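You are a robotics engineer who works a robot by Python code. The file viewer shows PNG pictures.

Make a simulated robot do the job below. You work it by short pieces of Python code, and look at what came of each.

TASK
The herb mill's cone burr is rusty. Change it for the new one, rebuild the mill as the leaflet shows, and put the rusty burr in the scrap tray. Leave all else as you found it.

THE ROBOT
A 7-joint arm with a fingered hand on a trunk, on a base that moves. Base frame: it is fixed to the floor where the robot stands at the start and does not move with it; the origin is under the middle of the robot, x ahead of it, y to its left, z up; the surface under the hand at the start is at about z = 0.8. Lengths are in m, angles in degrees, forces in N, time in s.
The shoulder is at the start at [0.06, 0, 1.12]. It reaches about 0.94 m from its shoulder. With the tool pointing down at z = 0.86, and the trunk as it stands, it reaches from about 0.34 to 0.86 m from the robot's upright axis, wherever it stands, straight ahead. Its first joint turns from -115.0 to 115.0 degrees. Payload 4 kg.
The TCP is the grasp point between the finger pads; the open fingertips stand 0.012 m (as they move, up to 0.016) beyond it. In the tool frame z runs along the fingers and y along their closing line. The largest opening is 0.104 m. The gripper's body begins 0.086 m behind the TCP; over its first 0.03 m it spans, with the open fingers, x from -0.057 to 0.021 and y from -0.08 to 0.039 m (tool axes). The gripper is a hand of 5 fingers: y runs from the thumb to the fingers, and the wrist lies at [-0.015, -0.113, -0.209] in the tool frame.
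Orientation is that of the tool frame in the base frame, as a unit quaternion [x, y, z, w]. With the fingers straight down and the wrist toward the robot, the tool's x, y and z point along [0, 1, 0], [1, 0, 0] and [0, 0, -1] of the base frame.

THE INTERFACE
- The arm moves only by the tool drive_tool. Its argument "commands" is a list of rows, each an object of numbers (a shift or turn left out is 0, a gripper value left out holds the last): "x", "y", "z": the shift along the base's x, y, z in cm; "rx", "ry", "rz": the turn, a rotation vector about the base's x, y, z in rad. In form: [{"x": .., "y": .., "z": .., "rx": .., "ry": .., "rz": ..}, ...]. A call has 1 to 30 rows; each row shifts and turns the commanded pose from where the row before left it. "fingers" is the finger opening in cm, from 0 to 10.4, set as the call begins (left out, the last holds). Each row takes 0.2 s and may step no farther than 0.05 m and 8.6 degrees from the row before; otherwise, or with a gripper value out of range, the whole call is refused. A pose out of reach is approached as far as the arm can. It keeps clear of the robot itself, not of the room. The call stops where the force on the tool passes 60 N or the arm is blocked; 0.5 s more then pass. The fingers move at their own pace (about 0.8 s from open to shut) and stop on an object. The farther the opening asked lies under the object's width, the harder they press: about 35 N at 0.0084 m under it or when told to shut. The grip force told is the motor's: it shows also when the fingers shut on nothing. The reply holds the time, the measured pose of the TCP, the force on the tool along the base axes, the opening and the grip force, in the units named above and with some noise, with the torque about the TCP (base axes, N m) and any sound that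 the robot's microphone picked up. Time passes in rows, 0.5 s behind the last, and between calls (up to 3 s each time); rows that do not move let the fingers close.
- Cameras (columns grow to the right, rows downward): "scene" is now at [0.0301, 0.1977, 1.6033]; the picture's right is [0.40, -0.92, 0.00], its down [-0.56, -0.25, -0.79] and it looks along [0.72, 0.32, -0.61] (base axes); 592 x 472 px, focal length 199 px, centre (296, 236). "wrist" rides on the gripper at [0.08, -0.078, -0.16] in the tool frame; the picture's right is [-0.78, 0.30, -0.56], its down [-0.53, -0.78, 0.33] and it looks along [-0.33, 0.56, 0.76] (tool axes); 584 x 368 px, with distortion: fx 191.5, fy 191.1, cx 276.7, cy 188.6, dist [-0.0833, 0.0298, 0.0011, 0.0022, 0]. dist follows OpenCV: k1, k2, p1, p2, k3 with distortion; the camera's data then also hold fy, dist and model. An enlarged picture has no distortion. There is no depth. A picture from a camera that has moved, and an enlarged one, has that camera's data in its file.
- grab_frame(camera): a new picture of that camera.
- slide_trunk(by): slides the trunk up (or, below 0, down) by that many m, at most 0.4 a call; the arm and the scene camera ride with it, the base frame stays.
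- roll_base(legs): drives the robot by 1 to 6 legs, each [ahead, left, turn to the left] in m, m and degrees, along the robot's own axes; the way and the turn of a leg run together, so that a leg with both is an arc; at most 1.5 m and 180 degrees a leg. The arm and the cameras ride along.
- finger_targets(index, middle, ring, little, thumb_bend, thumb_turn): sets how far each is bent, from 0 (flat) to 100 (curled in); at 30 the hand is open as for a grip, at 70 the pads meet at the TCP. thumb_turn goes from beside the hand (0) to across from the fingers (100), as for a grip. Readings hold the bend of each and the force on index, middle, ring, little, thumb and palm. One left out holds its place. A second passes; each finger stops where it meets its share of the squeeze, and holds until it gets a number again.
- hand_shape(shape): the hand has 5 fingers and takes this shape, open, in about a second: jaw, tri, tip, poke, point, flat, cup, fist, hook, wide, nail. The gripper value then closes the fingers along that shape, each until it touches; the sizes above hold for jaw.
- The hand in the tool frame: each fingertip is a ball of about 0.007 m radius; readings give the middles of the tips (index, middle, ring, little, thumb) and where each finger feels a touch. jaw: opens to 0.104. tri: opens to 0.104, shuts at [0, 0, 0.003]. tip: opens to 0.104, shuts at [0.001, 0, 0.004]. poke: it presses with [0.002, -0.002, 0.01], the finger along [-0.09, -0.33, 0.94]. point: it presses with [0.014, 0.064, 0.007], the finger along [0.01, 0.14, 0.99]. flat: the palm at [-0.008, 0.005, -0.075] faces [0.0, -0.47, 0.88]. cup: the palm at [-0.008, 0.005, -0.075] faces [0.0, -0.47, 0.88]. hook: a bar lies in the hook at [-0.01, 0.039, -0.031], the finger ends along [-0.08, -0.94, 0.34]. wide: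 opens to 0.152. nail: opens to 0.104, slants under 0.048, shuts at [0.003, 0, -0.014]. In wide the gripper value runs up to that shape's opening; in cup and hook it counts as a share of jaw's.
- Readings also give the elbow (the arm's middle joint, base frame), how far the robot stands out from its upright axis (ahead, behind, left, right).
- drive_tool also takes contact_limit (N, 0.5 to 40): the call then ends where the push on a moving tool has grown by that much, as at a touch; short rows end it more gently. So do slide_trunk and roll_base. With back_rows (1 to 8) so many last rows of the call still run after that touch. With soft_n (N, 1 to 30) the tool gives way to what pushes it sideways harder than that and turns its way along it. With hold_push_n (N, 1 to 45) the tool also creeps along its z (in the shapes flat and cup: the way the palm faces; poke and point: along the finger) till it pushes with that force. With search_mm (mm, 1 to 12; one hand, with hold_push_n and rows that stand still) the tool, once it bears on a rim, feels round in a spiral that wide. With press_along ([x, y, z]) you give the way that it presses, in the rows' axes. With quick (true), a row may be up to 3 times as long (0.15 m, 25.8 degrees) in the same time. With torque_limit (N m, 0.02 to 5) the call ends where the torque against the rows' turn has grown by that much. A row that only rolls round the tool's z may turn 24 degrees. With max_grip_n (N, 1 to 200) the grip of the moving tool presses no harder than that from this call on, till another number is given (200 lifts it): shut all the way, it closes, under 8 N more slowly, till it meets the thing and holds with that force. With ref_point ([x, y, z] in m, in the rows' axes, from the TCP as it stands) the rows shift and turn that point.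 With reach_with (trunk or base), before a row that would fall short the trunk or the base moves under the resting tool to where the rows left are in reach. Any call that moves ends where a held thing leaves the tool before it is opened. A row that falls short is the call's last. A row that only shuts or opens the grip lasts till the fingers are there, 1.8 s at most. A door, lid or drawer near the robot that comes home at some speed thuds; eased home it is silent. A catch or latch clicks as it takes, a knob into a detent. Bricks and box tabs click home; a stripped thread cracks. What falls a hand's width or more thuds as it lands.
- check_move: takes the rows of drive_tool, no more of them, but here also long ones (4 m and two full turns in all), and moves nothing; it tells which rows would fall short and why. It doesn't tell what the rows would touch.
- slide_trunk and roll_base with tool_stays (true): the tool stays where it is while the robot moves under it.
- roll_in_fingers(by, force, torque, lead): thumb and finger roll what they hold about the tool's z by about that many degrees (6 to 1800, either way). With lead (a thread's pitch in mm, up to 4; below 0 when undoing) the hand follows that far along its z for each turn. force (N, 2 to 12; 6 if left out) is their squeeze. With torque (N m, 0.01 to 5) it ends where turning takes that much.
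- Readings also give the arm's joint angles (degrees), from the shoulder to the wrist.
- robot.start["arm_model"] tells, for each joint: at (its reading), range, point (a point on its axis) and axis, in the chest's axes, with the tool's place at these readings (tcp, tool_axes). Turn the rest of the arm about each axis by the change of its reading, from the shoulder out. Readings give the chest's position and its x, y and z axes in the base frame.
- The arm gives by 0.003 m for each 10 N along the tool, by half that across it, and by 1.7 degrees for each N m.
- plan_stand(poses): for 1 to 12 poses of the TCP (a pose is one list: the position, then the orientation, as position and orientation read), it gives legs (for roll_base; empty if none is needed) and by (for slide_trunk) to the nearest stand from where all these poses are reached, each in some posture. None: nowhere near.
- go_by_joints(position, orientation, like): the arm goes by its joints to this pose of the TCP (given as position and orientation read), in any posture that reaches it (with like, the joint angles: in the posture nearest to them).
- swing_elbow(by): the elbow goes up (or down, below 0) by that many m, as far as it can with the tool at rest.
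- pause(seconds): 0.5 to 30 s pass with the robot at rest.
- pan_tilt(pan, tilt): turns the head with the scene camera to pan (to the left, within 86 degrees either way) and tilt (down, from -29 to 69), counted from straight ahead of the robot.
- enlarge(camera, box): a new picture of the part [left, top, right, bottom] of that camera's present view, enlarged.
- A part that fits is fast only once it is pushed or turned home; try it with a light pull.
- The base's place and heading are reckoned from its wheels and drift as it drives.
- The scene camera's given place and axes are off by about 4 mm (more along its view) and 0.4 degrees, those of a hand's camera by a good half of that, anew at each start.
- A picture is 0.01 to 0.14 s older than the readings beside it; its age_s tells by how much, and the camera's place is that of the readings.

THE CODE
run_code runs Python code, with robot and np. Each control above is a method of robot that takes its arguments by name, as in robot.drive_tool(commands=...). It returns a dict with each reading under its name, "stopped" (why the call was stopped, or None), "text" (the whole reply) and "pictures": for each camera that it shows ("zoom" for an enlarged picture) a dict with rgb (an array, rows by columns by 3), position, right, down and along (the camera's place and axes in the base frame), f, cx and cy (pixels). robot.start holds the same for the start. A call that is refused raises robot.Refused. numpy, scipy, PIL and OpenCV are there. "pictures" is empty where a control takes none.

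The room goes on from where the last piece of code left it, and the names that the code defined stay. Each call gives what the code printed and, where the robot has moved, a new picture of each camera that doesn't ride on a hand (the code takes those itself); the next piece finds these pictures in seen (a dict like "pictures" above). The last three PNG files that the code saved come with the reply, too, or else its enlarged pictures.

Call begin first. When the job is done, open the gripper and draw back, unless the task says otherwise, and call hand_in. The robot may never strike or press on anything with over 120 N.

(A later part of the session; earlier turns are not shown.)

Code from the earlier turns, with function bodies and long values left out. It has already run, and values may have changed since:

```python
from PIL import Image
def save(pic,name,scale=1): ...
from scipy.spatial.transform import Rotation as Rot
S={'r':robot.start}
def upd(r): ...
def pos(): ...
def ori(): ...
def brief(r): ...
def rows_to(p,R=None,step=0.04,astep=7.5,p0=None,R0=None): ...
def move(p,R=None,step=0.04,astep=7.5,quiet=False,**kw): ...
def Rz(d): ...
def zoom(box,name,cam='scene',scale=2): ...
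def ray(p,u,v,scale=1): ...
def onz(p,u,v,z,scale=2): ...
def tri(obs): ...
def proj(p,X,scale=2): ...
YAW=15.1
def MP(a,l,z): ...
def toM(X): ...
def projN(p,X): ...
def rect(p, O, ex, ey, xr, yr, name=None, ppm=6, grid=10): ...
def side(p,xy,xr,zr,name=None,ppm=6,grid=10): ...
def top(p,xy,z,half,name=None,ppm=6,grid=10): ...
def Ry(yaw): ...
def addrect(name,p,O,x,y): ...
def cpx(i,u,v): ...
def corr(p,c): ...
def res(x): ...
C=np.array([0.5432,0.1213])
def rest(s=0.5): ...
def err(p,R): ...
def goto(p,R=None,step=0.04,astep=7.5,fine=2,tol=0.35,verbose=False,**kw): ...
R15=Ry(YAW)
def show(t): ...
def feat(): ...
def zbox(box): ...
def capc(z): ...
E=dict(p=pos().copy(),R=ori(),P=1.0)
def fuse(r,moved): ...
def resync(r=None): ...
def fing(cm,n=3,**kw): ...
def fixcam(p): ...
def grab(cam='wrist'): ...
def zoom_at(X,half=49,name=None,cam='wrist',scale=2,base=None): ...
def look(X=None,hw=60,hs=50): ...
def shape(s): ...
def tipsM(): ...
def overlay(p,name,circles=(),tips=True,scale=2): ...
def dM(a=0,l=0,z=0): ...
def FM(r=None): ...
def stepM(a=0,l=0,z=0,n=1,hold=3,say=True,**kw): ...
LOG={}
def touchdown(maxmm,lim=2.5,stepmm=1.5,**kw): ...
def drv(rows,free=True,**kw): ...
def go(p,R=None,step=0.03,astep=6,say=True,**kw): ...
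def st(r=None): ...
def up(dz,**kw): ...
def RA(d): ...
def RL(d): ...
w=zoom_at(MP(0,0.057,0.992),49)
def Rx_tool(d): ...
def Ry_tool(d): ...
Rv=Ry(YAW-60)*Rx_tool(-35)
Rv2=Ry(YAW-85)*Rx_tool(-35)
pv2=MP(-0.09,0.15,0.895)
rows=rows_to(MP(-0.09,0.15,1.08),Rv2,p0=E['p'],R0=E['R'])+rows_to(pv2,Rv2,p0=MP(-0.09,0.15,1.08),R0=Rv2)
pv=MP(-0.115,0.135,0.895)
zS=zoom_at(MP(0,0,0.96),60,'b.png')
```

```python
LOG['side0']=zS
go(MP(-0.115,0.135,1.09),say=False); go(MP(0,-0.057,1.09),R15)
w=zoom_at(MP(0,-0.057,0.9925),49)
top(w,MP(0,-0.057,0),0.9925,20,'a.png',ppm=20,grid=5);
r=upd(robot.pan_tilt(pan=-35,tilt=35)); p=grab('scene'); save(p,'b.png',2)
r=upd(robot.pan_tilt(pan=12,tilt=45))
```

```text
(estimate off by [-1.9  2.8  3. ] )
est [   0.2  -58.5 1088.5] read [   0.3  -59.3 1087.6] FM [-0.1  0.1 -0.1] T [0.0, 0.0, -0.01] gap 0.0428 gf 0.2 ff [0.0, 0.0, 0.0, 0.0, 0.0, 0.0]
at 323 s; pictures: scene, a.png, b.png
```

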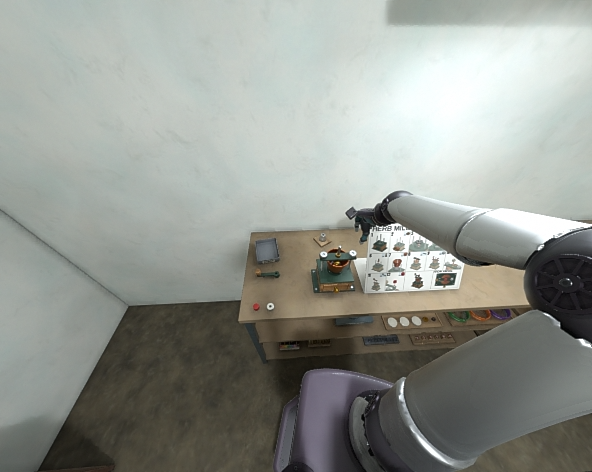

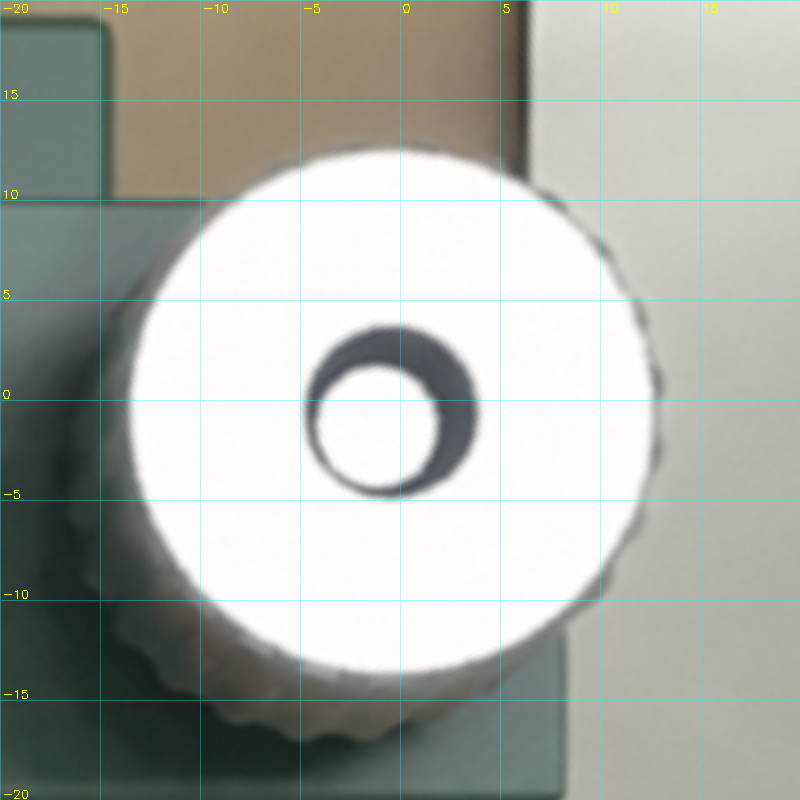

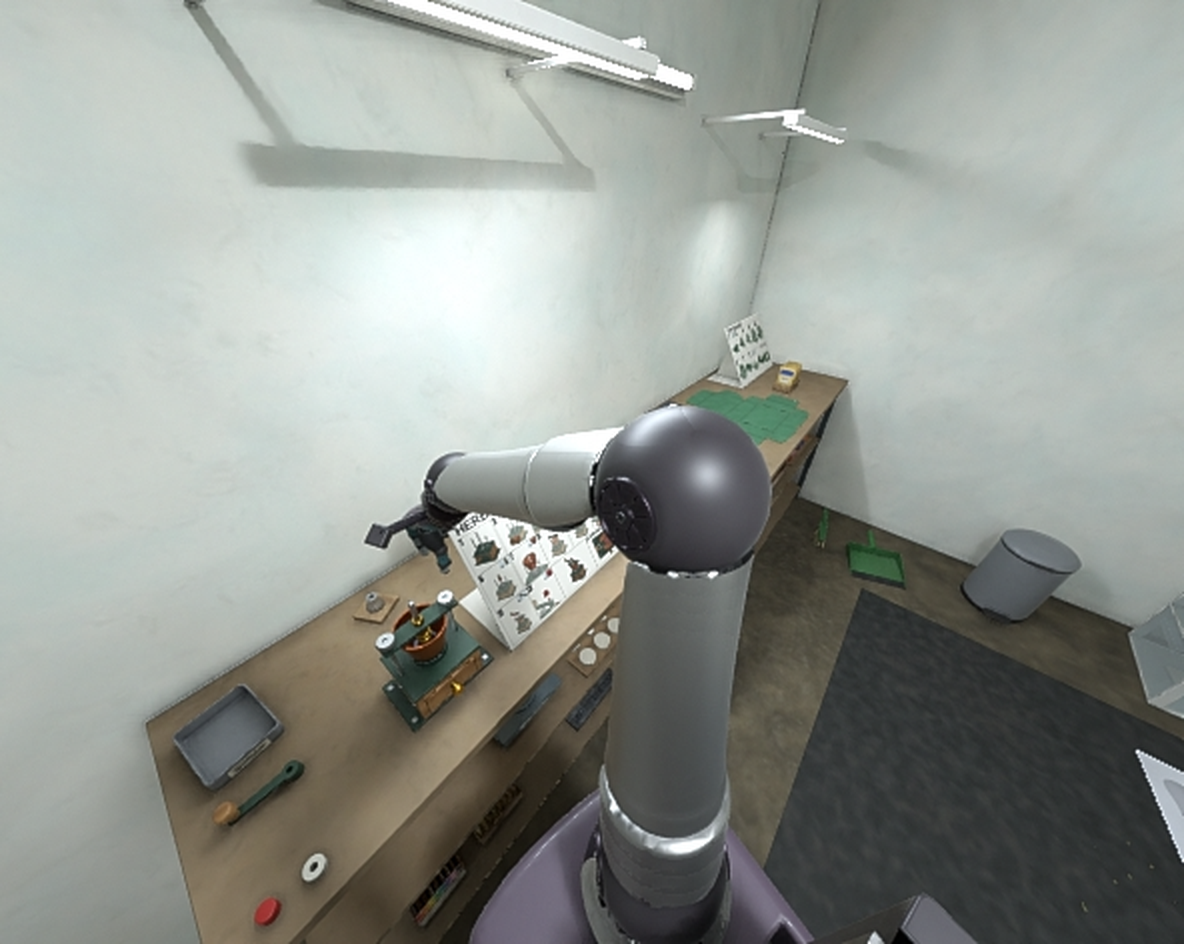

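```python
r=upd(robot.pan_tilt(pan=23.8,tilt=37.3))
for z in [1.07,1.05,1.03]: go(MP(0,-0.057,z),R15,say=False)
go(MP(0,-0.057,0.9905),step=0.006,contact_limit=4)
w=zoom_at(MP(0,-0.057,0.99),49); overlay(w,'c.png',[(MP(0,-0.057,0.9925),0.0131)])
r=upd(robot.roll_in_fingers(by=-90,force=8))
print(r['text']); st()
w2=zoom_at(MP(0,-0.057,0.99),49); overlay(w2,'a.png',[(MP(0,-0.057,0.9925),0.0131)])
s=zoom_at(E['p'],50,'b.png',cam='scene')
```

```text
est [  0.1 -57.  990.2] read [  0.3 -57.2 989.3] FM [-0.4  0.9 -1.1] T [-0.02, 0.04, 0.01] gap 0.0428 gf 0.0 ff [0.0, 0.1, 0.1, 0.0, 0.0, 0.0] 
clock: 340.2
position: [0.5584, 0.066, 0.9892]
orientation: [0.608, 0.794, 0.001, -0.001]
force: [-0.3, -0.7, 0.4]
mean force: [0.11, 0.21, 0.1]
torque: [0.02, -0.02, 0.01]
finger_gap: 0.0311
grasp_force: 0.0
shape: tip
bend: [57.0, 96.0, 97.0, 99.0, 58.0, 100.0]
finger forces: [0.0, 0.0, 0.0, 0.0, 0.0, 0.0]
fingertips: [[0.0009, 0.0233, 0.0038], [-0.0092, -0.0034, -0.0517], [-0.0252, -0.0056, -0.0599], [-0.0371, -0.006, -0.0664], [0.0014, -0.0239, 0.0029]]
joint angles: [20.4, 24.5, 27.0, 111.5, -11.4, 9.9, -3.6]
elbow: [0.2002, -0.0498, 1.437]
trunk travel left (down, up): [-0.699, 0.291]
robot x, y, heading: [0.0007, -0.0011, -0.0]
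stands out: [0.605, 0.276, 0.283, 0.276]
chest position: [0.0068, 0.0074, 1.1204]
chest axes: [[1.0, -0.0002, -0.0066], [0.0001, 1.0, -0.0059], [0.0066, 0.0059, 1.0]]
head pan, tilt: [23.8, 37.4]
fingers rolled: -89.0
strokes: 4
est [  0.1 -57.  990.2] read [  0.3 -57.4 989.2] FM [0.2 0.2 0.1] T [0.02, -0.02, 0.01] gap 0.0311 gf 0.0 ff [0.0, 0.0, 0.0, 0.0, 0.0, 0.0] ['fingers rolled: -89.0', 'strokes: 4']
at 340 s; pictures: scene, c.png, a.png, b.png
```

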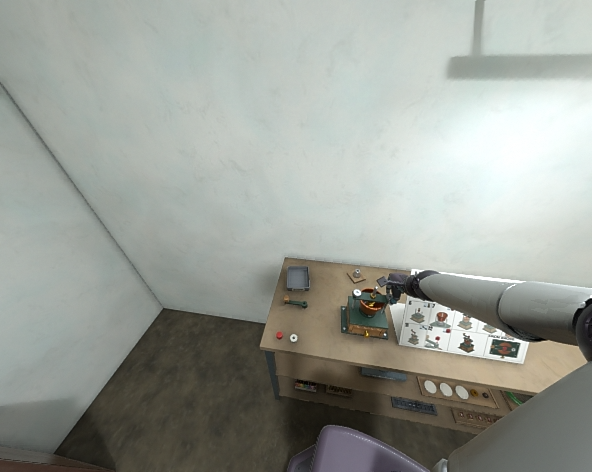

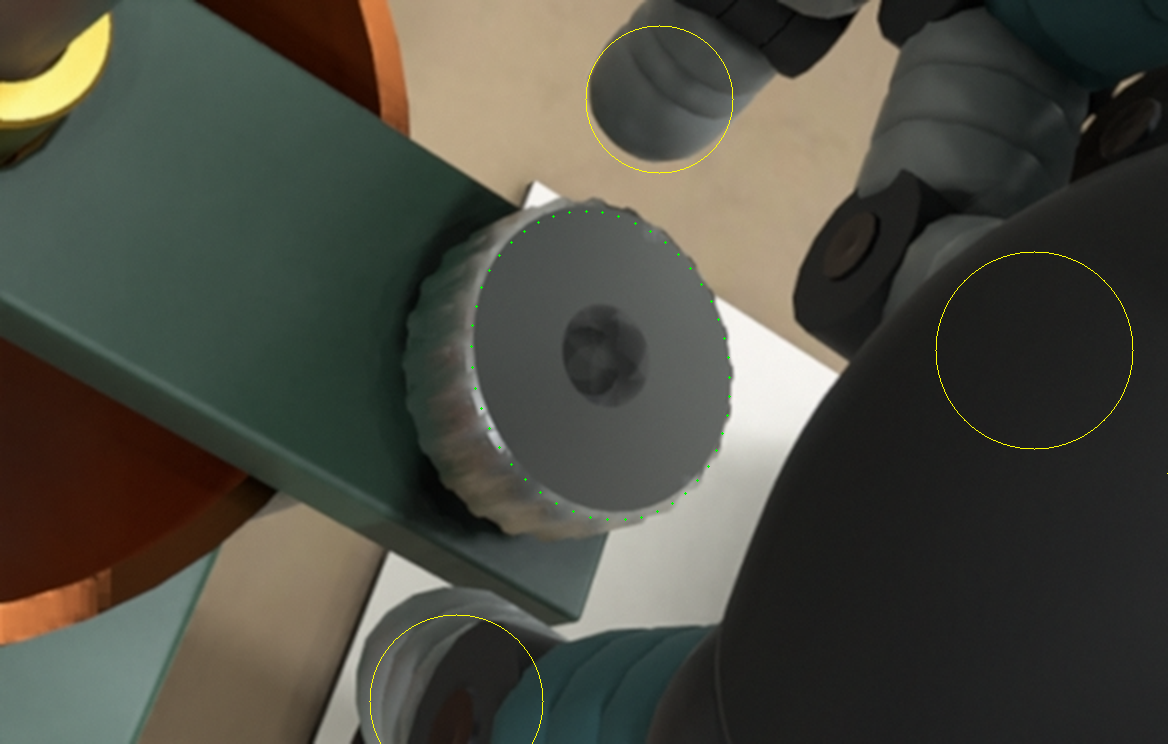

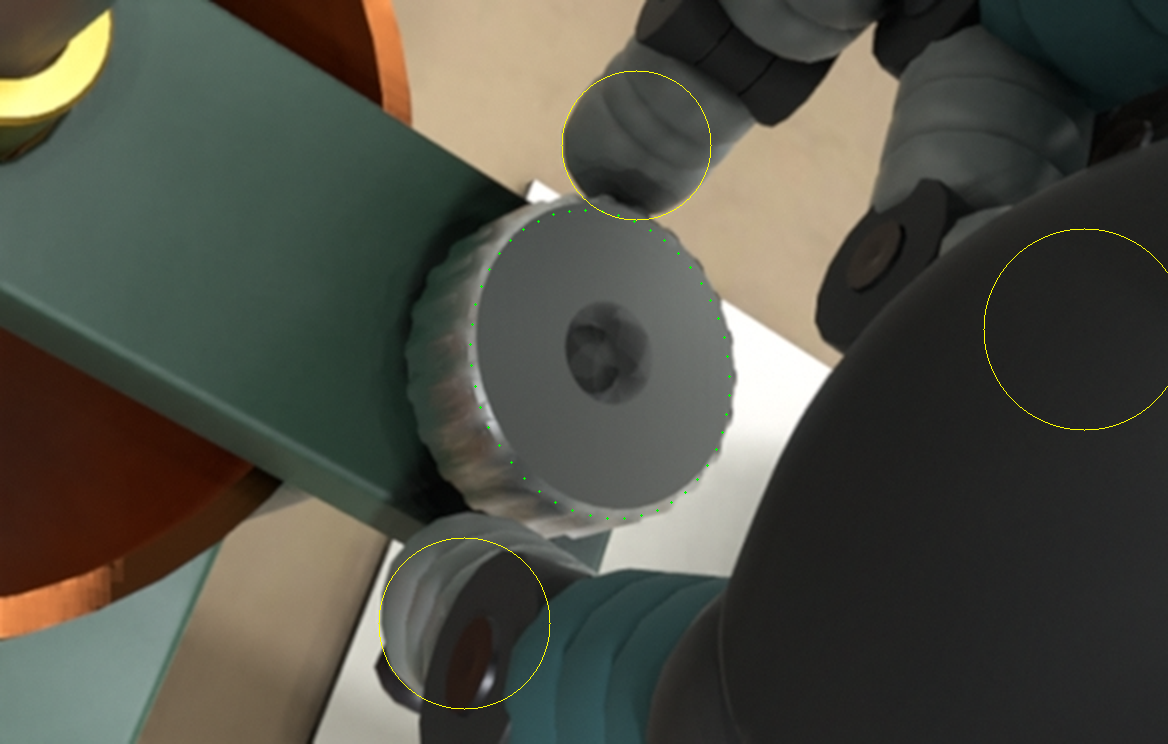

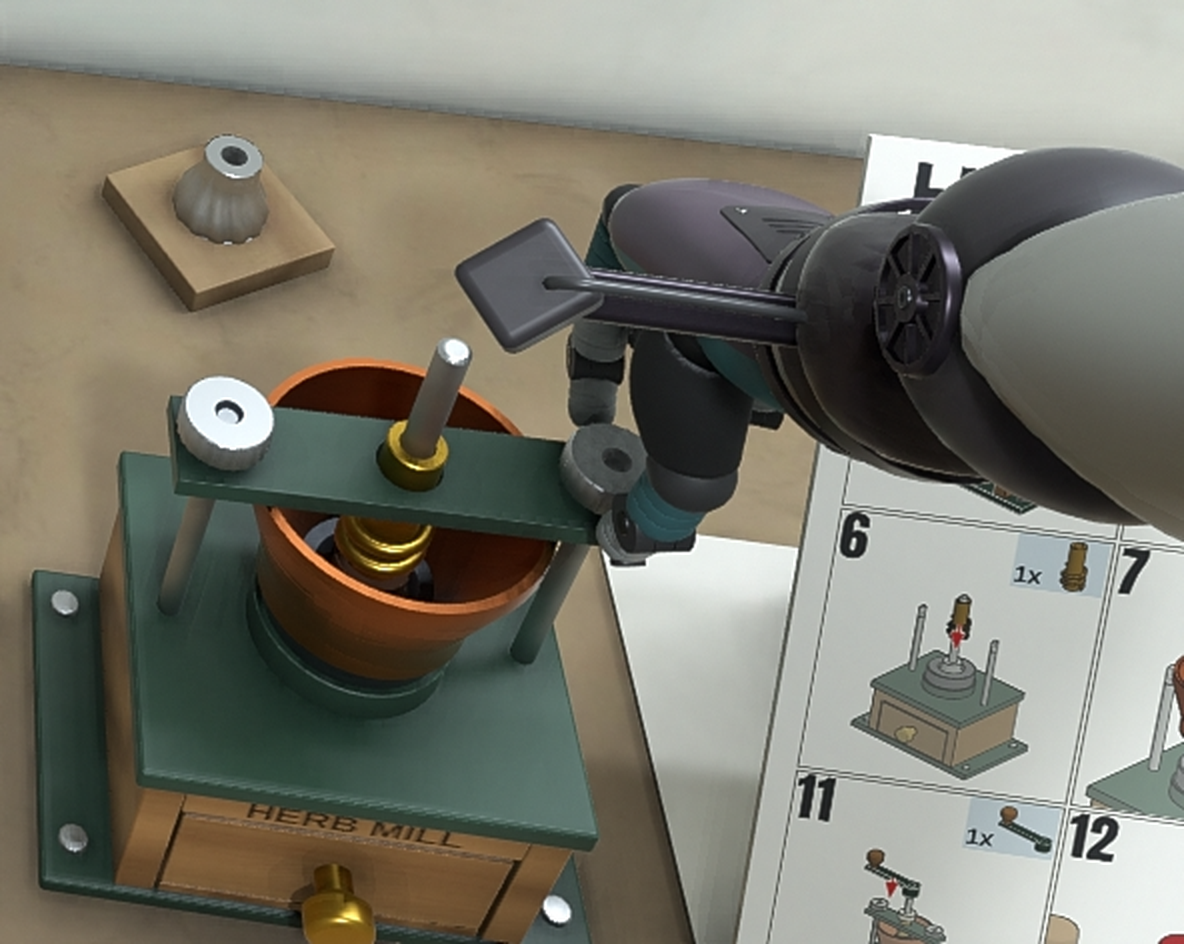

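```python
r=upd(robot.roll_in_fingers(by=-270,force=8))
st()
w3=zoom_at(MP(0,-0.057,0.99),49)
ims=[side(x,MP(0,-0.057,0),(-22,22),(950,1030),ppm=10,grid=5) for x in (w,w2,w3)]
Image.fromarray(np.hstack(ims)).save('a.png')
```

```text
est [  0.1 -57.  990.2] read [  0.2 -57.2 989.1] FM [ 0.2  0.  -0.2] T [0.02, -0.01, -0.02] gap 0.0321 gf 0.1 ff [0.0, 0.0, 0.0, 0.0, 0.0, 0.1] ['fingers rolled: -270.0', 'strokes: 9']
at 361 s; pictures: scene, a.png
```

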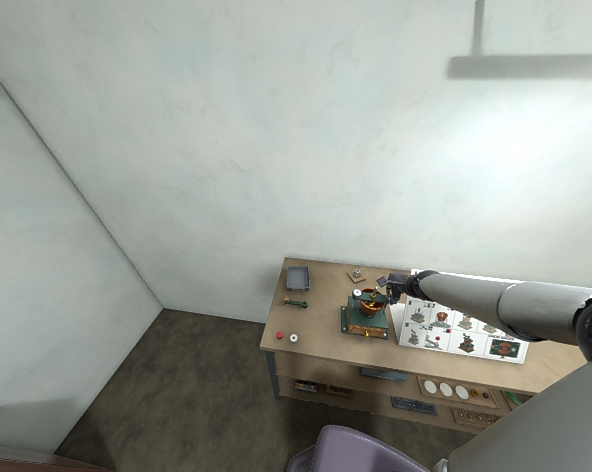

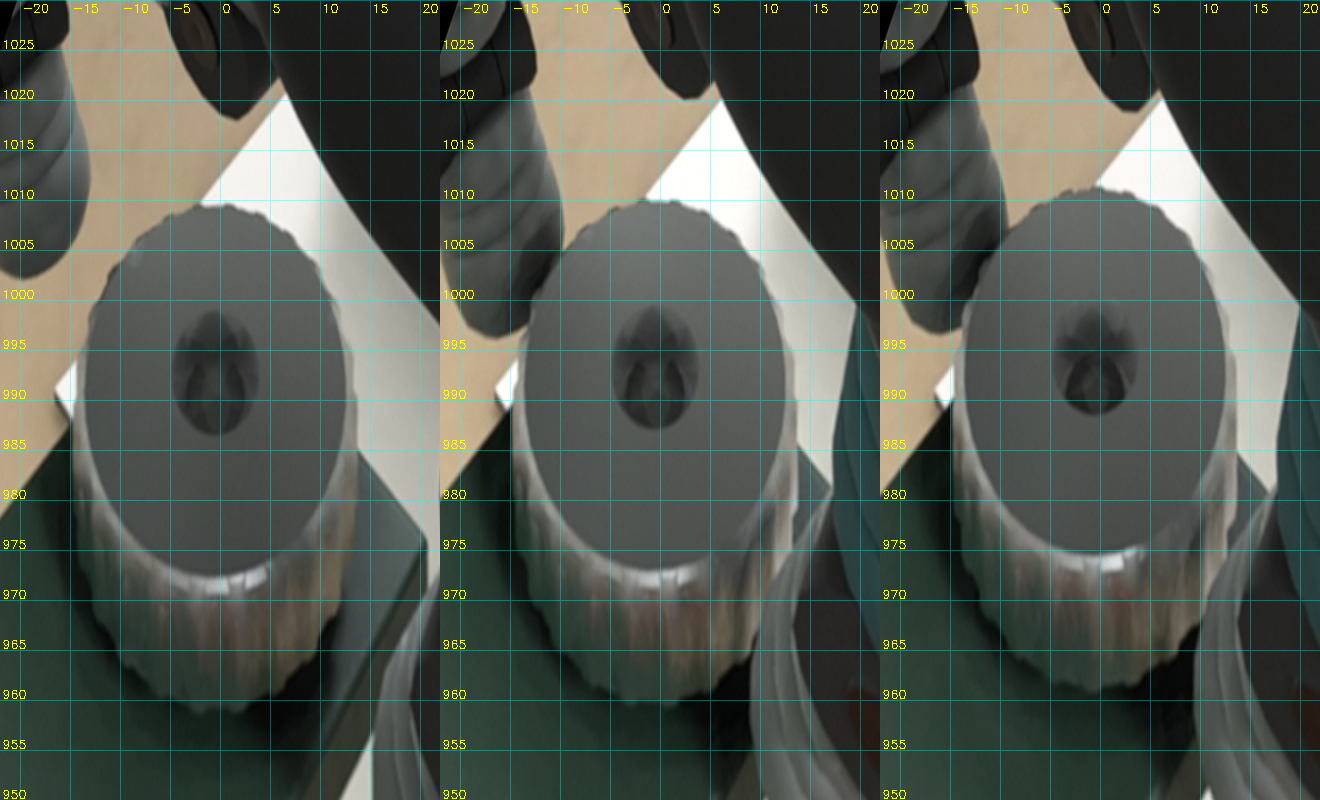

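```python
stepM(z=2.5,a=0.3,l=0.2)
r=upd(robot.roll_in_fingers(by=-720,force=8,lead=-2)); resync()
st(); print(r['text'].split('head pan')[1])
w=zoom_at(MP(0,-0.057,0.995),49,'b.png')
side(w,MP(0,-0.057,0),(-22,22),(950,1030),'a.png',ppm=10,grid=5);
```

```text
est [  0.4 -56.8 992.7] read [  1.4 -56.4 992.6] FM [0.3 0.1 0. ] T [-0.01, -0.01, -0.02] gap 0.0328 ff [0.0, 0.0, 0.1, 0.0, 0.0, 0.0]  []
est [  1.2 -58.4 996.2] read [  1.2 -58.4 996.2] FM [-0.  -0.1 -0.1] T [-0.01, 0.0, 0.01] gap 0.0354 gf 0.1 ff [0.1, 0.0, 0.2, 0.1, 0.0, 0.1] ['fingers rolled: -720.0', 'strokes: 6']
, tilt: [23.8, 37.4]
fingers rolled: -720.0
strokes: 6
at 434 s; pictures: scene, b.png, a.png
```

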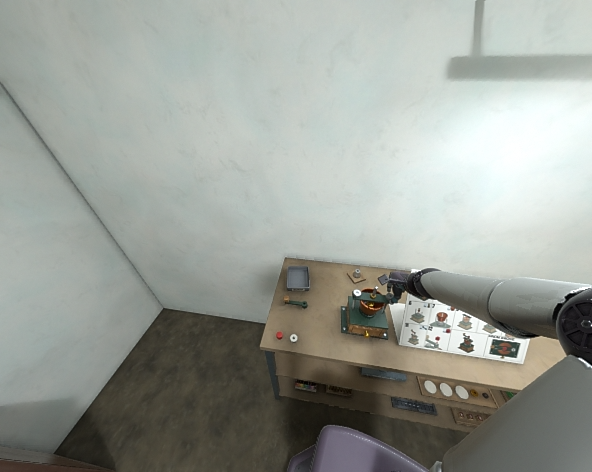

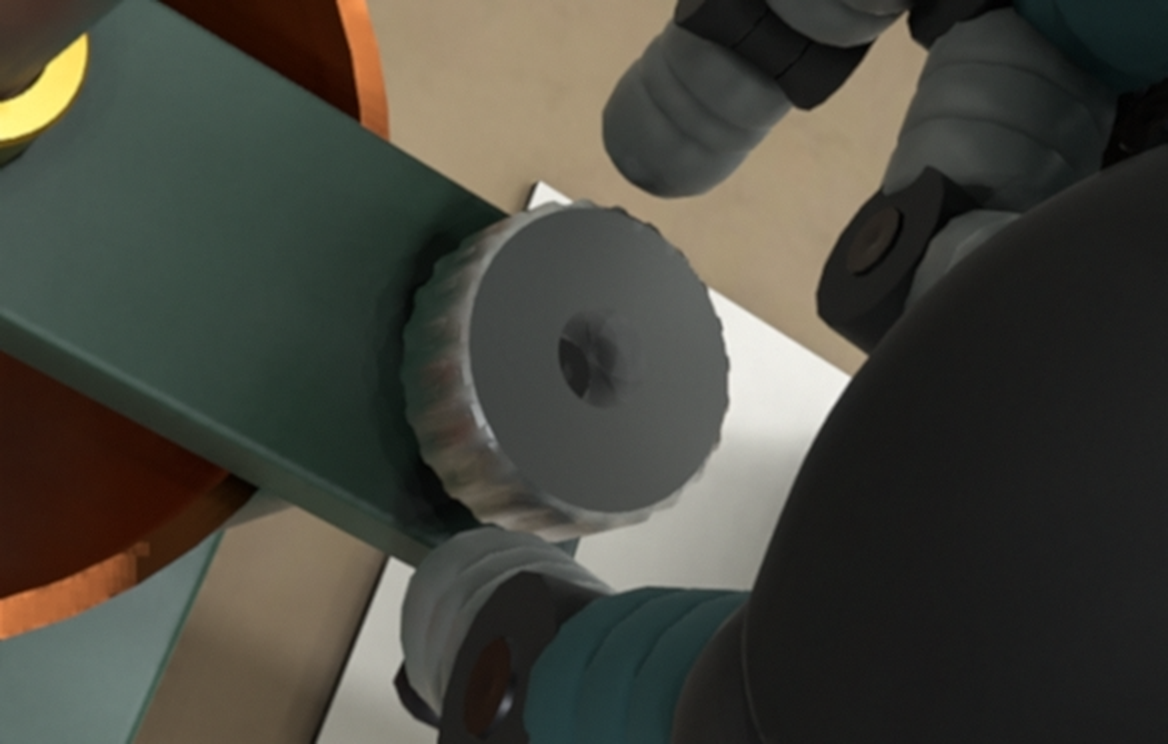

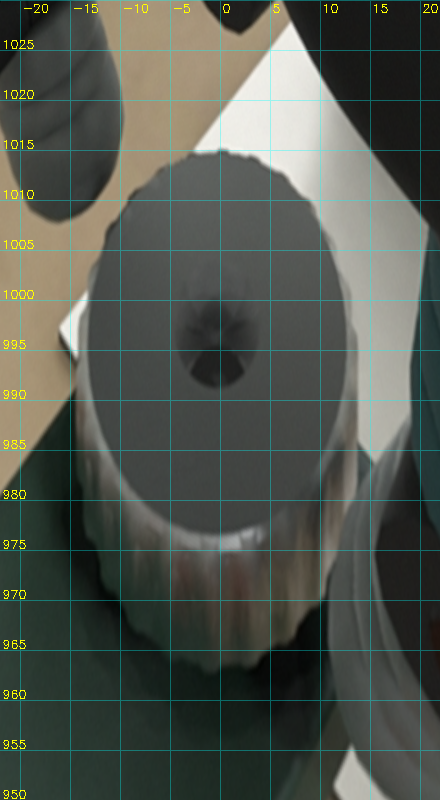

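```python
def roll(by,**kw):
    t0=S['r']['clock']; p0=pos()
    r=upd(robot.roll_in_fingers(by=by,**kw))
    if 'lead' in kw:
        E['p']=E['p']+[0,0,pos()[2]-E['p'][2]]; E['P']=max(E['P'],0.5)
    print('dt',round(r['clock']-t0,1),'yaw',np.degrees((ori()*R15.inv()).as_rotvec()).round(1),r['joint angles'],r['text'].split('head pan')[1].split('\n')[1:]); st(); return r
E['p']=MP(0.0004,-0.0568,0.9965)
r=roll(-120,force=8,lead=-2)
if r['finger_gap']>0.029: r=roll(-240,force=8,lead=-2)
w=zoom_at(MP(0,-0.057,0.995),49,'b.png')
```

```text
dt 11.7 yaw [  0.4  -0.1 120.1] [28.7, 61.8, 58.6, 65.2, -15.9, 92.0, -114.9] ['fingers rolled: -120.0', 'strokes: 2']
est [  0.4 -56.8 998.1] read [  1.9 -57.5 998.1] FM [-0.6  0.1 -0. ] T [0.02, -0.02, 0.02] gap 0.037 gf 0.0 ff [0.0, 0.1, 0.0, 0.1, 0.0, 0.0] ['fingers rolled: -120.0', 'strokes: 2']
dt 35.3 yaw [ 0.4  0.1 -0.1] [13.0, 22.3, 17.9, 111.1, 10.1, 11.3, -22.6] ['fingers rolled: -240.0', 'strokes: 3']
est [  0.4 -56.8 997.8] read [ -0.  -56.9 997.8] FM [ 0.2 -0.2 -0.1] T [0.01, -0.03, 0.0] gap 0.034 gf 0.1 ff [0.1, 0.1, 0.0, 0.0, 0.0, 0.0] ['fingers rolled: -240.0', 'strokes: 3']
at 481 s; pictures: scene, b.png
```

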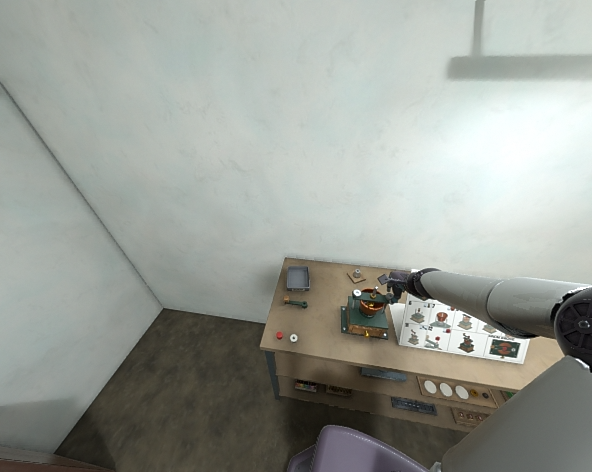

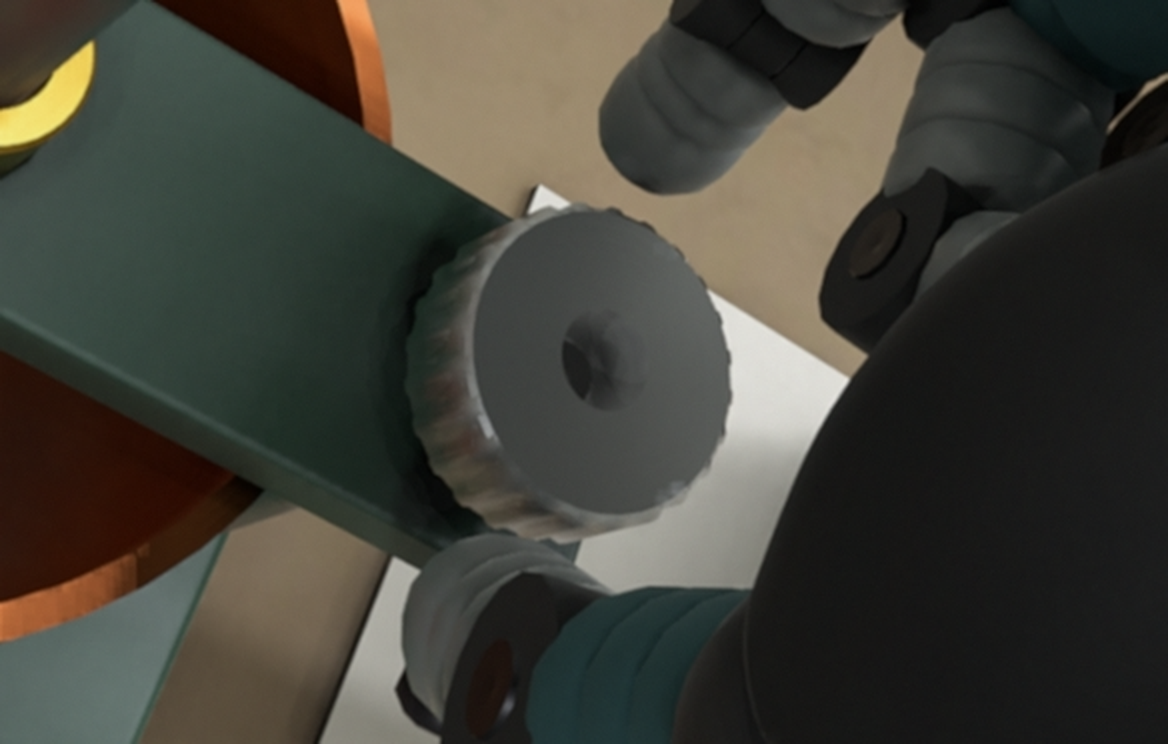

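```python
shape('tri'); fing(4.4,2)
go(MP(0.001,-0.057,0.997),R15,step=0.003)
r=fing(0,6,max_grip_n=12); st(); print(r['fingertips'],r.get('touch'))
w=zoom_at(MP(0,-0.057,0.995),49,'b.png')
for dz in [1,1,1,1,2]:
    r=stepM(z=dz)
    if FM()[2]<-3.5: break
w=zoom_at(MP(0,-0.057,0.995),49,'a.png')
```

```text
est [  1. -57. 997.] read [  0.6 -57.1 997.6] FM [-0.1 -0.1 -0.3] T [0.02, 0.03, -0.01] gap 0.0439 gf 0.0 ff [0.0, 0.0, 0.0, 0.0, 0.0, 0.0] 
est [  1. -57. 997.] read [  0.6 -57.  997.5] FM [ 0.1 -0.2  0.3] T [-0.02, 0.0, 0.04] gap 0.02 gf 10.6 ff [4.1, 5.2, 0.1, 0.0, 9.1, 0.1] 
[[0.0079, 0.0143, 0.0041], [-0.009, 0.0137, 0.004], [-0.0251, -0.0072, -0.0643], [-0.0363, -0.0076, -0.0703], [0.0, -0.0194, 0.0035]] [[0.0066, 0.0108, 0.0035], [-0.0074, 0.0102, 0.0044], None, None, [-0.0003, -0.0142, 0.0029]]
est [  1. -57. 998.] read [  0.4 -58.1 998.3] FM [ 0.3 -0.5 -0.1] T [-0.05, 0.01, -0.02] gap 0.0179 ff [4.4, 6.5, 0.0, 0.1, 10.2, 0.1]  []
est [  1. -57. 999.] read [  0.7 -57.5 999.1] FM [ 0.2 -0.3 -0.4] T [0.02, -0.03, -0.01] gap 0.0183 ff [4.5, 8.1, 0.1, 0.0, 10.9, 0.0]  []
est [   1.  -57. 1000.] read [  1.3 -58.7 999.2] FM [ 0.   0.1 -0.6] T [0.0, 0.0, -0.01] gap 0.0183 ff [4.5, 7.8, 0.0, 0.1, 11.1, 0.1]  []
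est [   1.  -57. 1001.] read [   0.7  -56.8 1000.9] FM [-0.4  0.1 -0.2] T [-0.02, 0.03, 0.01] gap 0.0183 ff [4.5, 7.7, 0.0, 0.0, 11.1, 0.0]  []
est [   1.  -57. 1003.] read [   0.3  -58.6 1003.3] FM [ 0.2  0.3 -0.2] T [-0.01, 0.01, 0.0] gap 0.0189 ff [4.7, 7.5, 0.1, 0.2, 10.9, 0.0]  []
at 492 s; pictures: scene, b.png, a.png
```

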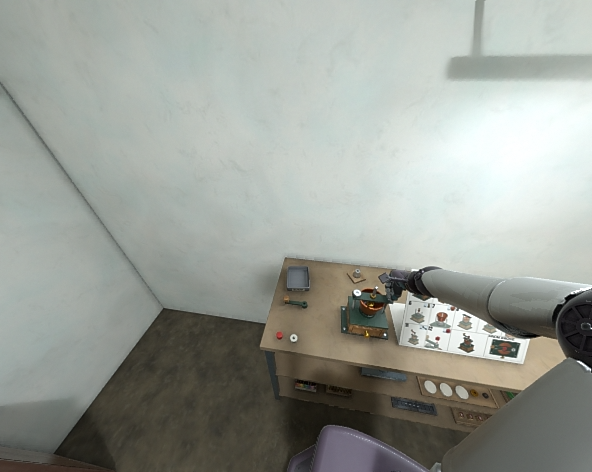

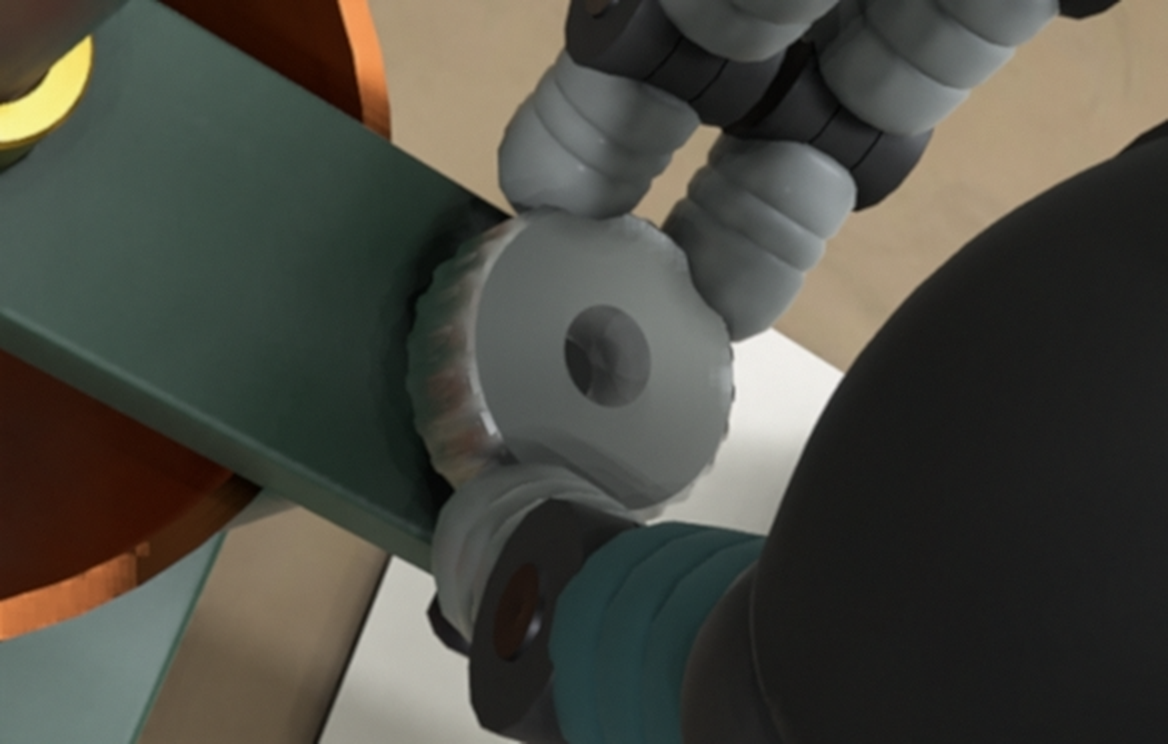

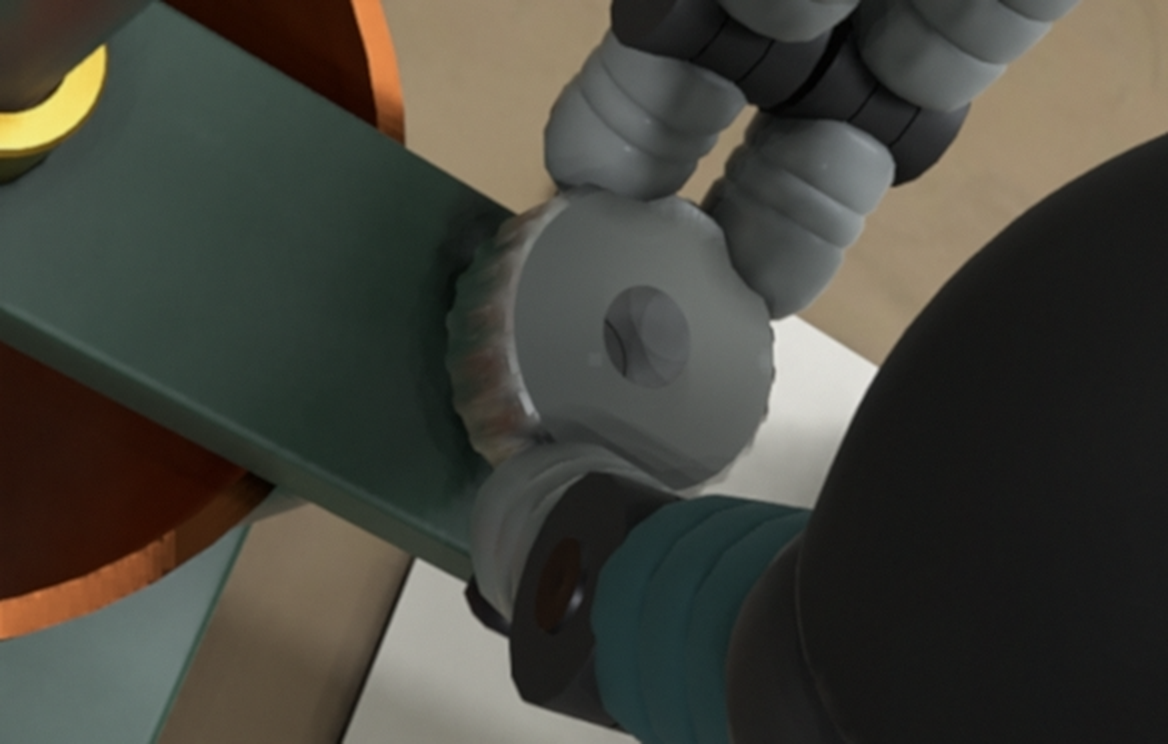

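```python
stepM(z=6,n=3); stepM(z=20,n=4)
w=zoom_at(E['p']-[0,0,0.02],49,'c.png'); LOG['nutR_take']=dict(z=0.997,pic=w)
go(MP(0.001,-0.057,1.075),say=False)
go(MP(-0.04,0.335,1.075))
go(MP(-0.04,0.335,0.832))
r=touchdown(27,lim=2.5); rest(); st()
LOG['nutR_park']=E['p'].copy()
fing(4.2,4); up(0.012,step=0.006,say=False); up(0.05,step=0.02)
w=zoom_at(LOG['nutR_park'],60,'b.png')
go(MP(-0.04,0.335,1.08),say=False)
shape('tip'); fing(4.2,2)
RL40=Ry(YAW+35)
go(MP(0,0.057,1.08),RL40)
for z in [1.06,1.04,1.02]: go(MP(0,0.057,z),RL40,say=False,contact_limit=4)
st()
s=zoom_at(E['p'],50,'a.png',cam='scene')
```

```text
est [   1.  -57. 1009.] read [   0.6  -58.5 1010.2] FM [ 0.2 -0.1 -0.4] T [0.01, 0.0, 0.0] gap 0.0189 ff [4.7, 7.4, 0.0, 0.0, 11.0, 0.0]  []
est [   1.  -57. 1029.] read [   1.2  -58.4 1029.2] FM [-0.2 -0.  -0.3] T [-0.02, 0.0, 0.05] gap 0.0183 ff [3.6, 7.1, 0.1, 0.0, 10.3, 0.0]  []
est [ -40.4  335.  1074.7] read [ -40.9  334.9 1074.3] FM [-0.   0.4 -0.2] T [-0.03, -0.01, 0.0] gap 0.0184 gf 12.3 ff [3.4, 7.4, 0.0, 0.1, 10.7, 0.0] 
  (estimate off by [-1.1 -1.3 -4. ] )
est [-41.4 334.  828. ] read [-41.4 334.  828. ] FM [ 0.7  0.3 -0.9] T [0.01, 0.03, 0.03] gap 0.0189 gf 11.6 ff [4.0, 7.0, 0.0, 0.0, 10.6, 0.1] 
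est [-41.4 334.  816. ] read [-39.4 334.5 816. ] FM [-0.4  0.   0.3] T [0.0, 0.02, 0.0] gap 0.0193 gf 11.8 ff [4.6, 6.5, 0.0, 0.0, 10.9, 0.0] ['stopped in row 13: the force on the tool changed by as much as was asked; the commanded pose now lies on the r']
est [-41.4 334.  816. ] read [-39.3 334.5 816.1] FM [ 0.   0.2 -0.3] T [0.0, 0.02, 0.03] gap 0.0193 gf 11.7 ff [4.6, 6.4, 0.0, 0.1, 10.8, 0.0] 
est [-41.8 334.1 878.6] read [-42.2 335.1 879.6] FM [-0.1  0.1 -0.3] T [0.01, -0.01, -0.03] gap 0.0426 gf 0.0 ff [0.1, 0.0, 0.0, 0.0, 0.0, 0.1] 
est [  -0.1   58.  1080. ] read [  -0.2   60.  1080. ] FM [-0.  -0.   0.2] T [0.01, -0.01, -0.02] gap 0.0413 gf 0.1 ff [0.0, 0.1, 0.2, 0.0, 0.0, 0.0] 
est [   0.3   57.2 1020.2] read [   1.5   58.2 1020.9] FM [ 0.5  0.2 -0.5] T [-0.02, -0.04, 0.02] gap 0.0413 gf 0.1 ff [0.0, 0.0, 0.0, 0.0, 0.0, 0.1]
at 522 s; pictures: scene, c.png, b.png, a.png
```

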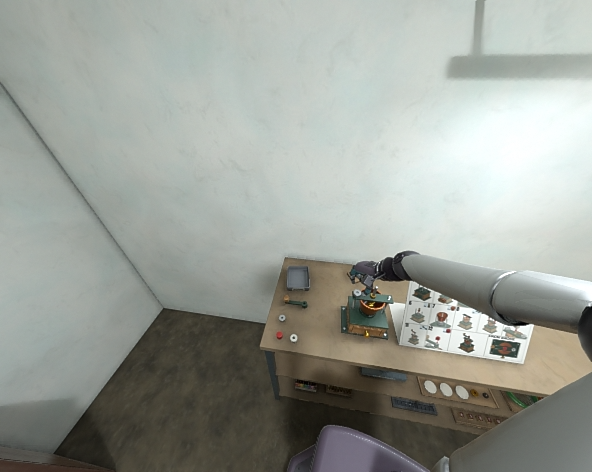

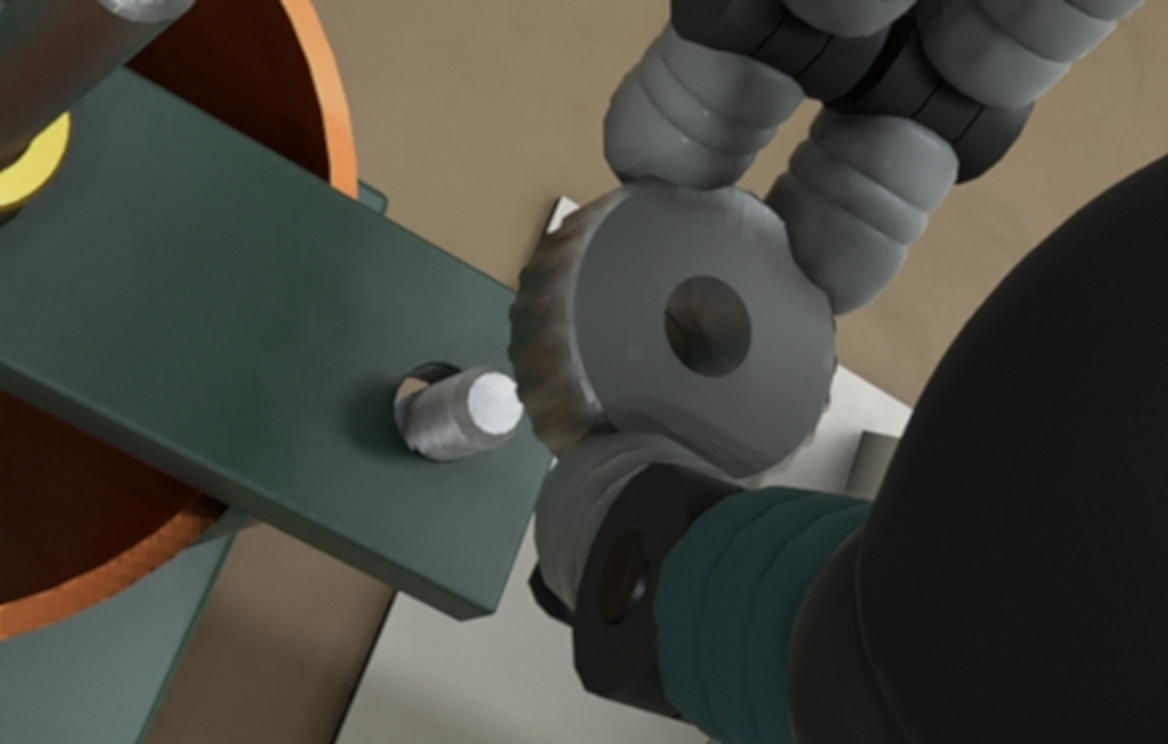

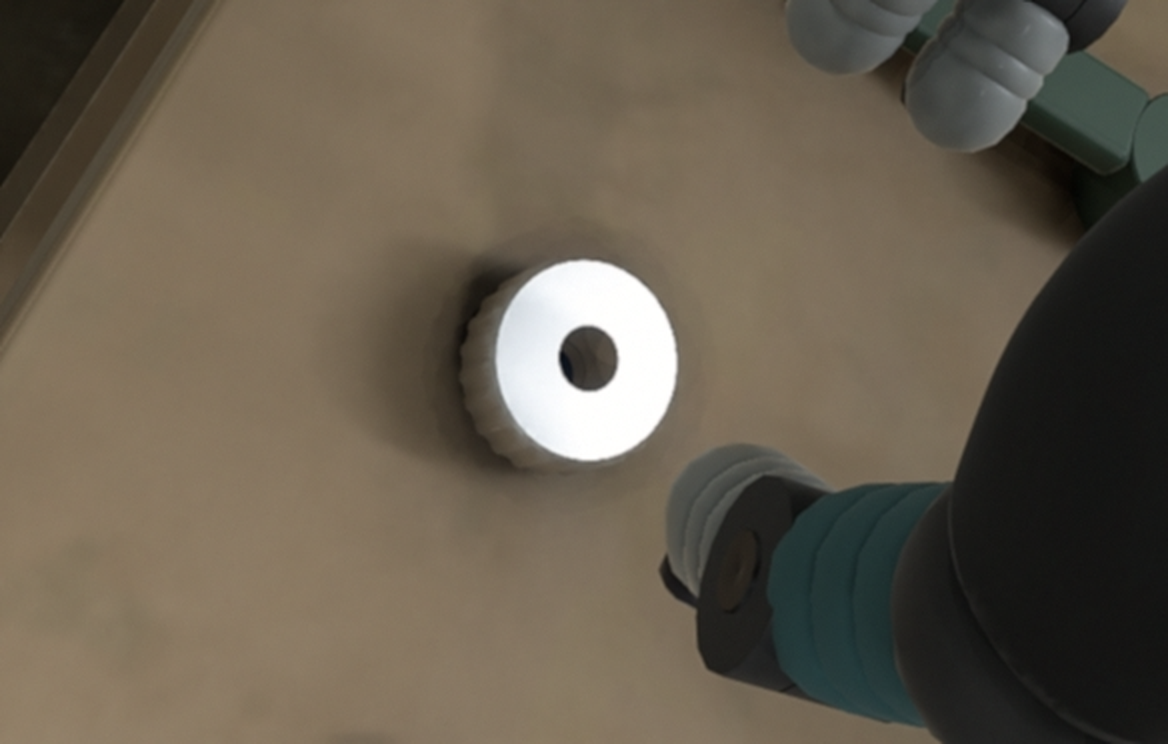

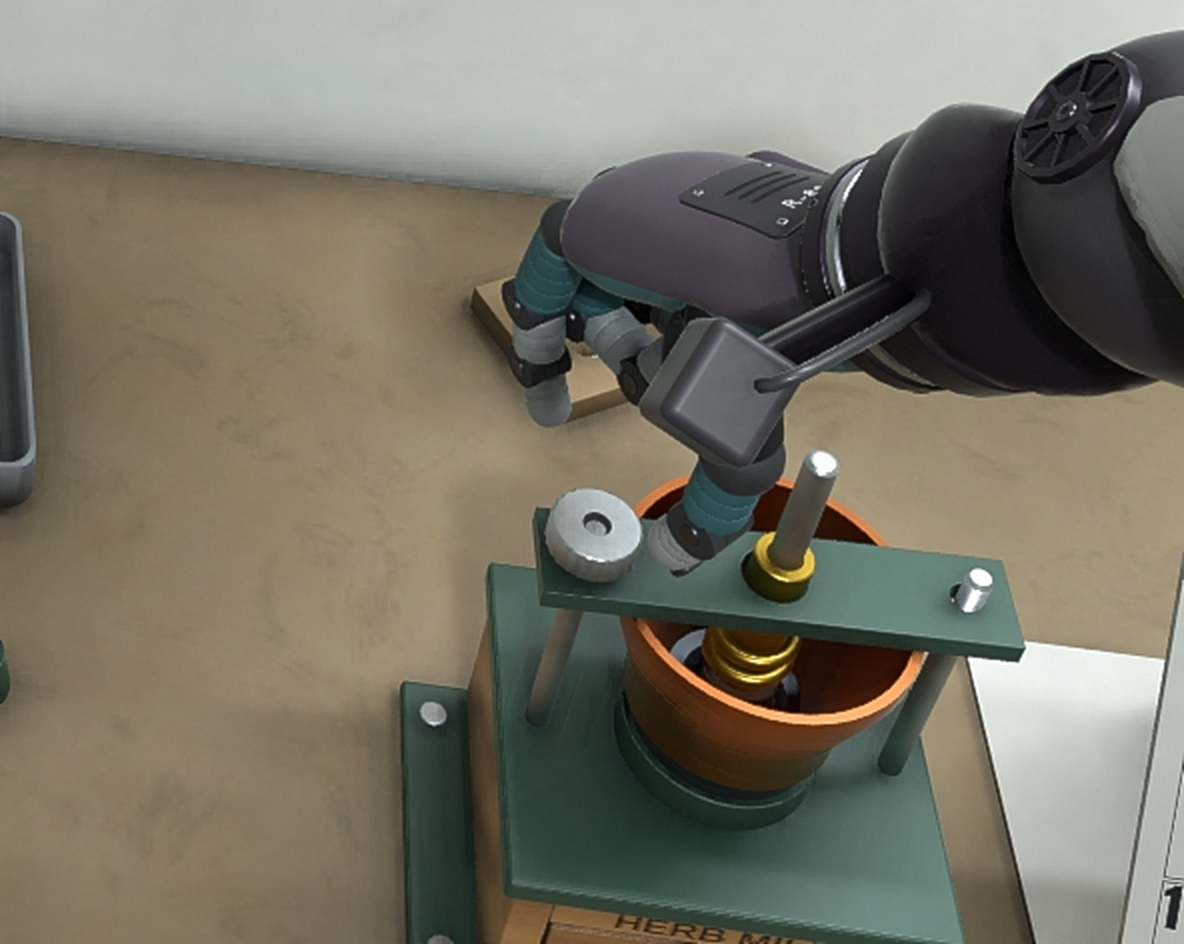

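```python
go(MP(0,0.057,1.003),RL40,step=0.006,contact_limit=4)
r=go(MP(0,0.057,0.9912),RL40,step=0.004,contact_limit=4)
ws=[zoom_at(MP(0,0.057,0.99),49)]; overlay(ws[0],'c.png',[(MP(0,0.057,0.9925),0.0131)])
if not r['stopped']:
    for i in range(3):
        r=roll(-330,force=8)
        ws.append(zoom_at(MP(0,0.057,0.99),49))
        if r['stopped']: break
        stepM(z=1.8)
Image.fromarray(np.hstack([side(x,MP(0,0.057,0),(-18,18),(950,1030),ppm=10,grid=5) for x in ws])).save('a.png')
s=zoom_at(E['p'],50,'b.png',cam='scene')
```

```text
est [   0.    57.  1003.1] read [   0.    56.9 1003.7] FM [ 0.1 -0.2  0. ] T [-0.03, 0.01, 0.0] gap 0.0413 gf 0.1 ff [0.0, 0.0, 0.0, 0.0, 0.0, 0.1] 
est [ -0.1  57.  991.1] read [ -0.5  56.9 990.6] FM [-0.9  0.   0. ] T [0.01, 0.01, -0.01] gap 0.0413 gf 0.0 ff [0.0, 0.0, 0.0, 0.1, 0.1, 0.0] 
dt 23.1 yaw [ 0.1  0.2 34.8] [22.1, 30.1, 40.3, 107.5, 13.8, 19.7, -52.5] ['fingers rolled: -327.0', 'strokes: 10']
est [ -0.1  57.  991.1] read [ -0.2  56.5 990.8] FM [0.9 1.4 0. ] T [-0.01, -0.02, 0.04] gap 0.0288 gf 0.0 ff [0.0, 0.0, 0.1, 0.0, 0.0, 0.1] ['fingers rolled: -327.0', 'strokes: 10']
est [ -0.1  57.  992.9] read [ -1.6  56.5 992.9] FM [0.2 0.1 0.1] T [0.01, -0.02, -0.02] gap 0.0331 ff [0.1, 0.0, 0.0, 0.0, 0.0, 0.0]  []
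dt 23.3 yaw [ 0.1  0.2 34.8] [22.2, 29.9, 40.4, 107.5, 13.9, 19.9, -52.5] ['fingers rolled: -331.0', 'strokes: 10']
est [ -0.1  57.  992.9] read [ -1.9  56.6 992.8] FM [0.2 0.8 0.2] T [-0.01, -0.01, 0.01] gap 0.0337 gf 0.0 ff [0.0, 0.0, 0.0, 0.0, 0.0, 0.0] ['fingers rolled: -331.0', 'strokes: 10']
est [ -0.1  57.  994.7] read [ -1.7  55.7 994.9] FM [ 0.  -0.1  0.3] T [-0.01, 0.01, 0.01] gap 0.0313 ff [0.1, 0.0, 0.1, 0.1, 0.0, 0.0]  []
dt 22.8 yaw [ 0.1  0.2 34.8] [22.2, 29.6, 40.5, 107.5, 13.9, 20.1, -52.4] ['fingers rolled: -329.0', 'strokes: 10']
est [ -0.1  57.  994.7] read [ -1.7  55.9 994.6] FM [0.3 0.4 0. ] T [-0.01, -0.02, -0.05] gap 0.0315 gf 0.1 ff [0.0, 0.0, 0.0, 0.0, 0.1, 0.0] ['fingers rolled: -329.0', 'strokes: 10']
est [ -0.1  57.  996.5] read [ -1.3  57.4 996.5] FM [ 0.1  0.5 -0.5] T [0.01, 0.01, 0.01] gap 0.0318 ff [0.0, 0.0, 0.0, 0.0, 0.0, 0.0]  []
at 596 s; pictures: scene, c.png, a.png, b.png
```

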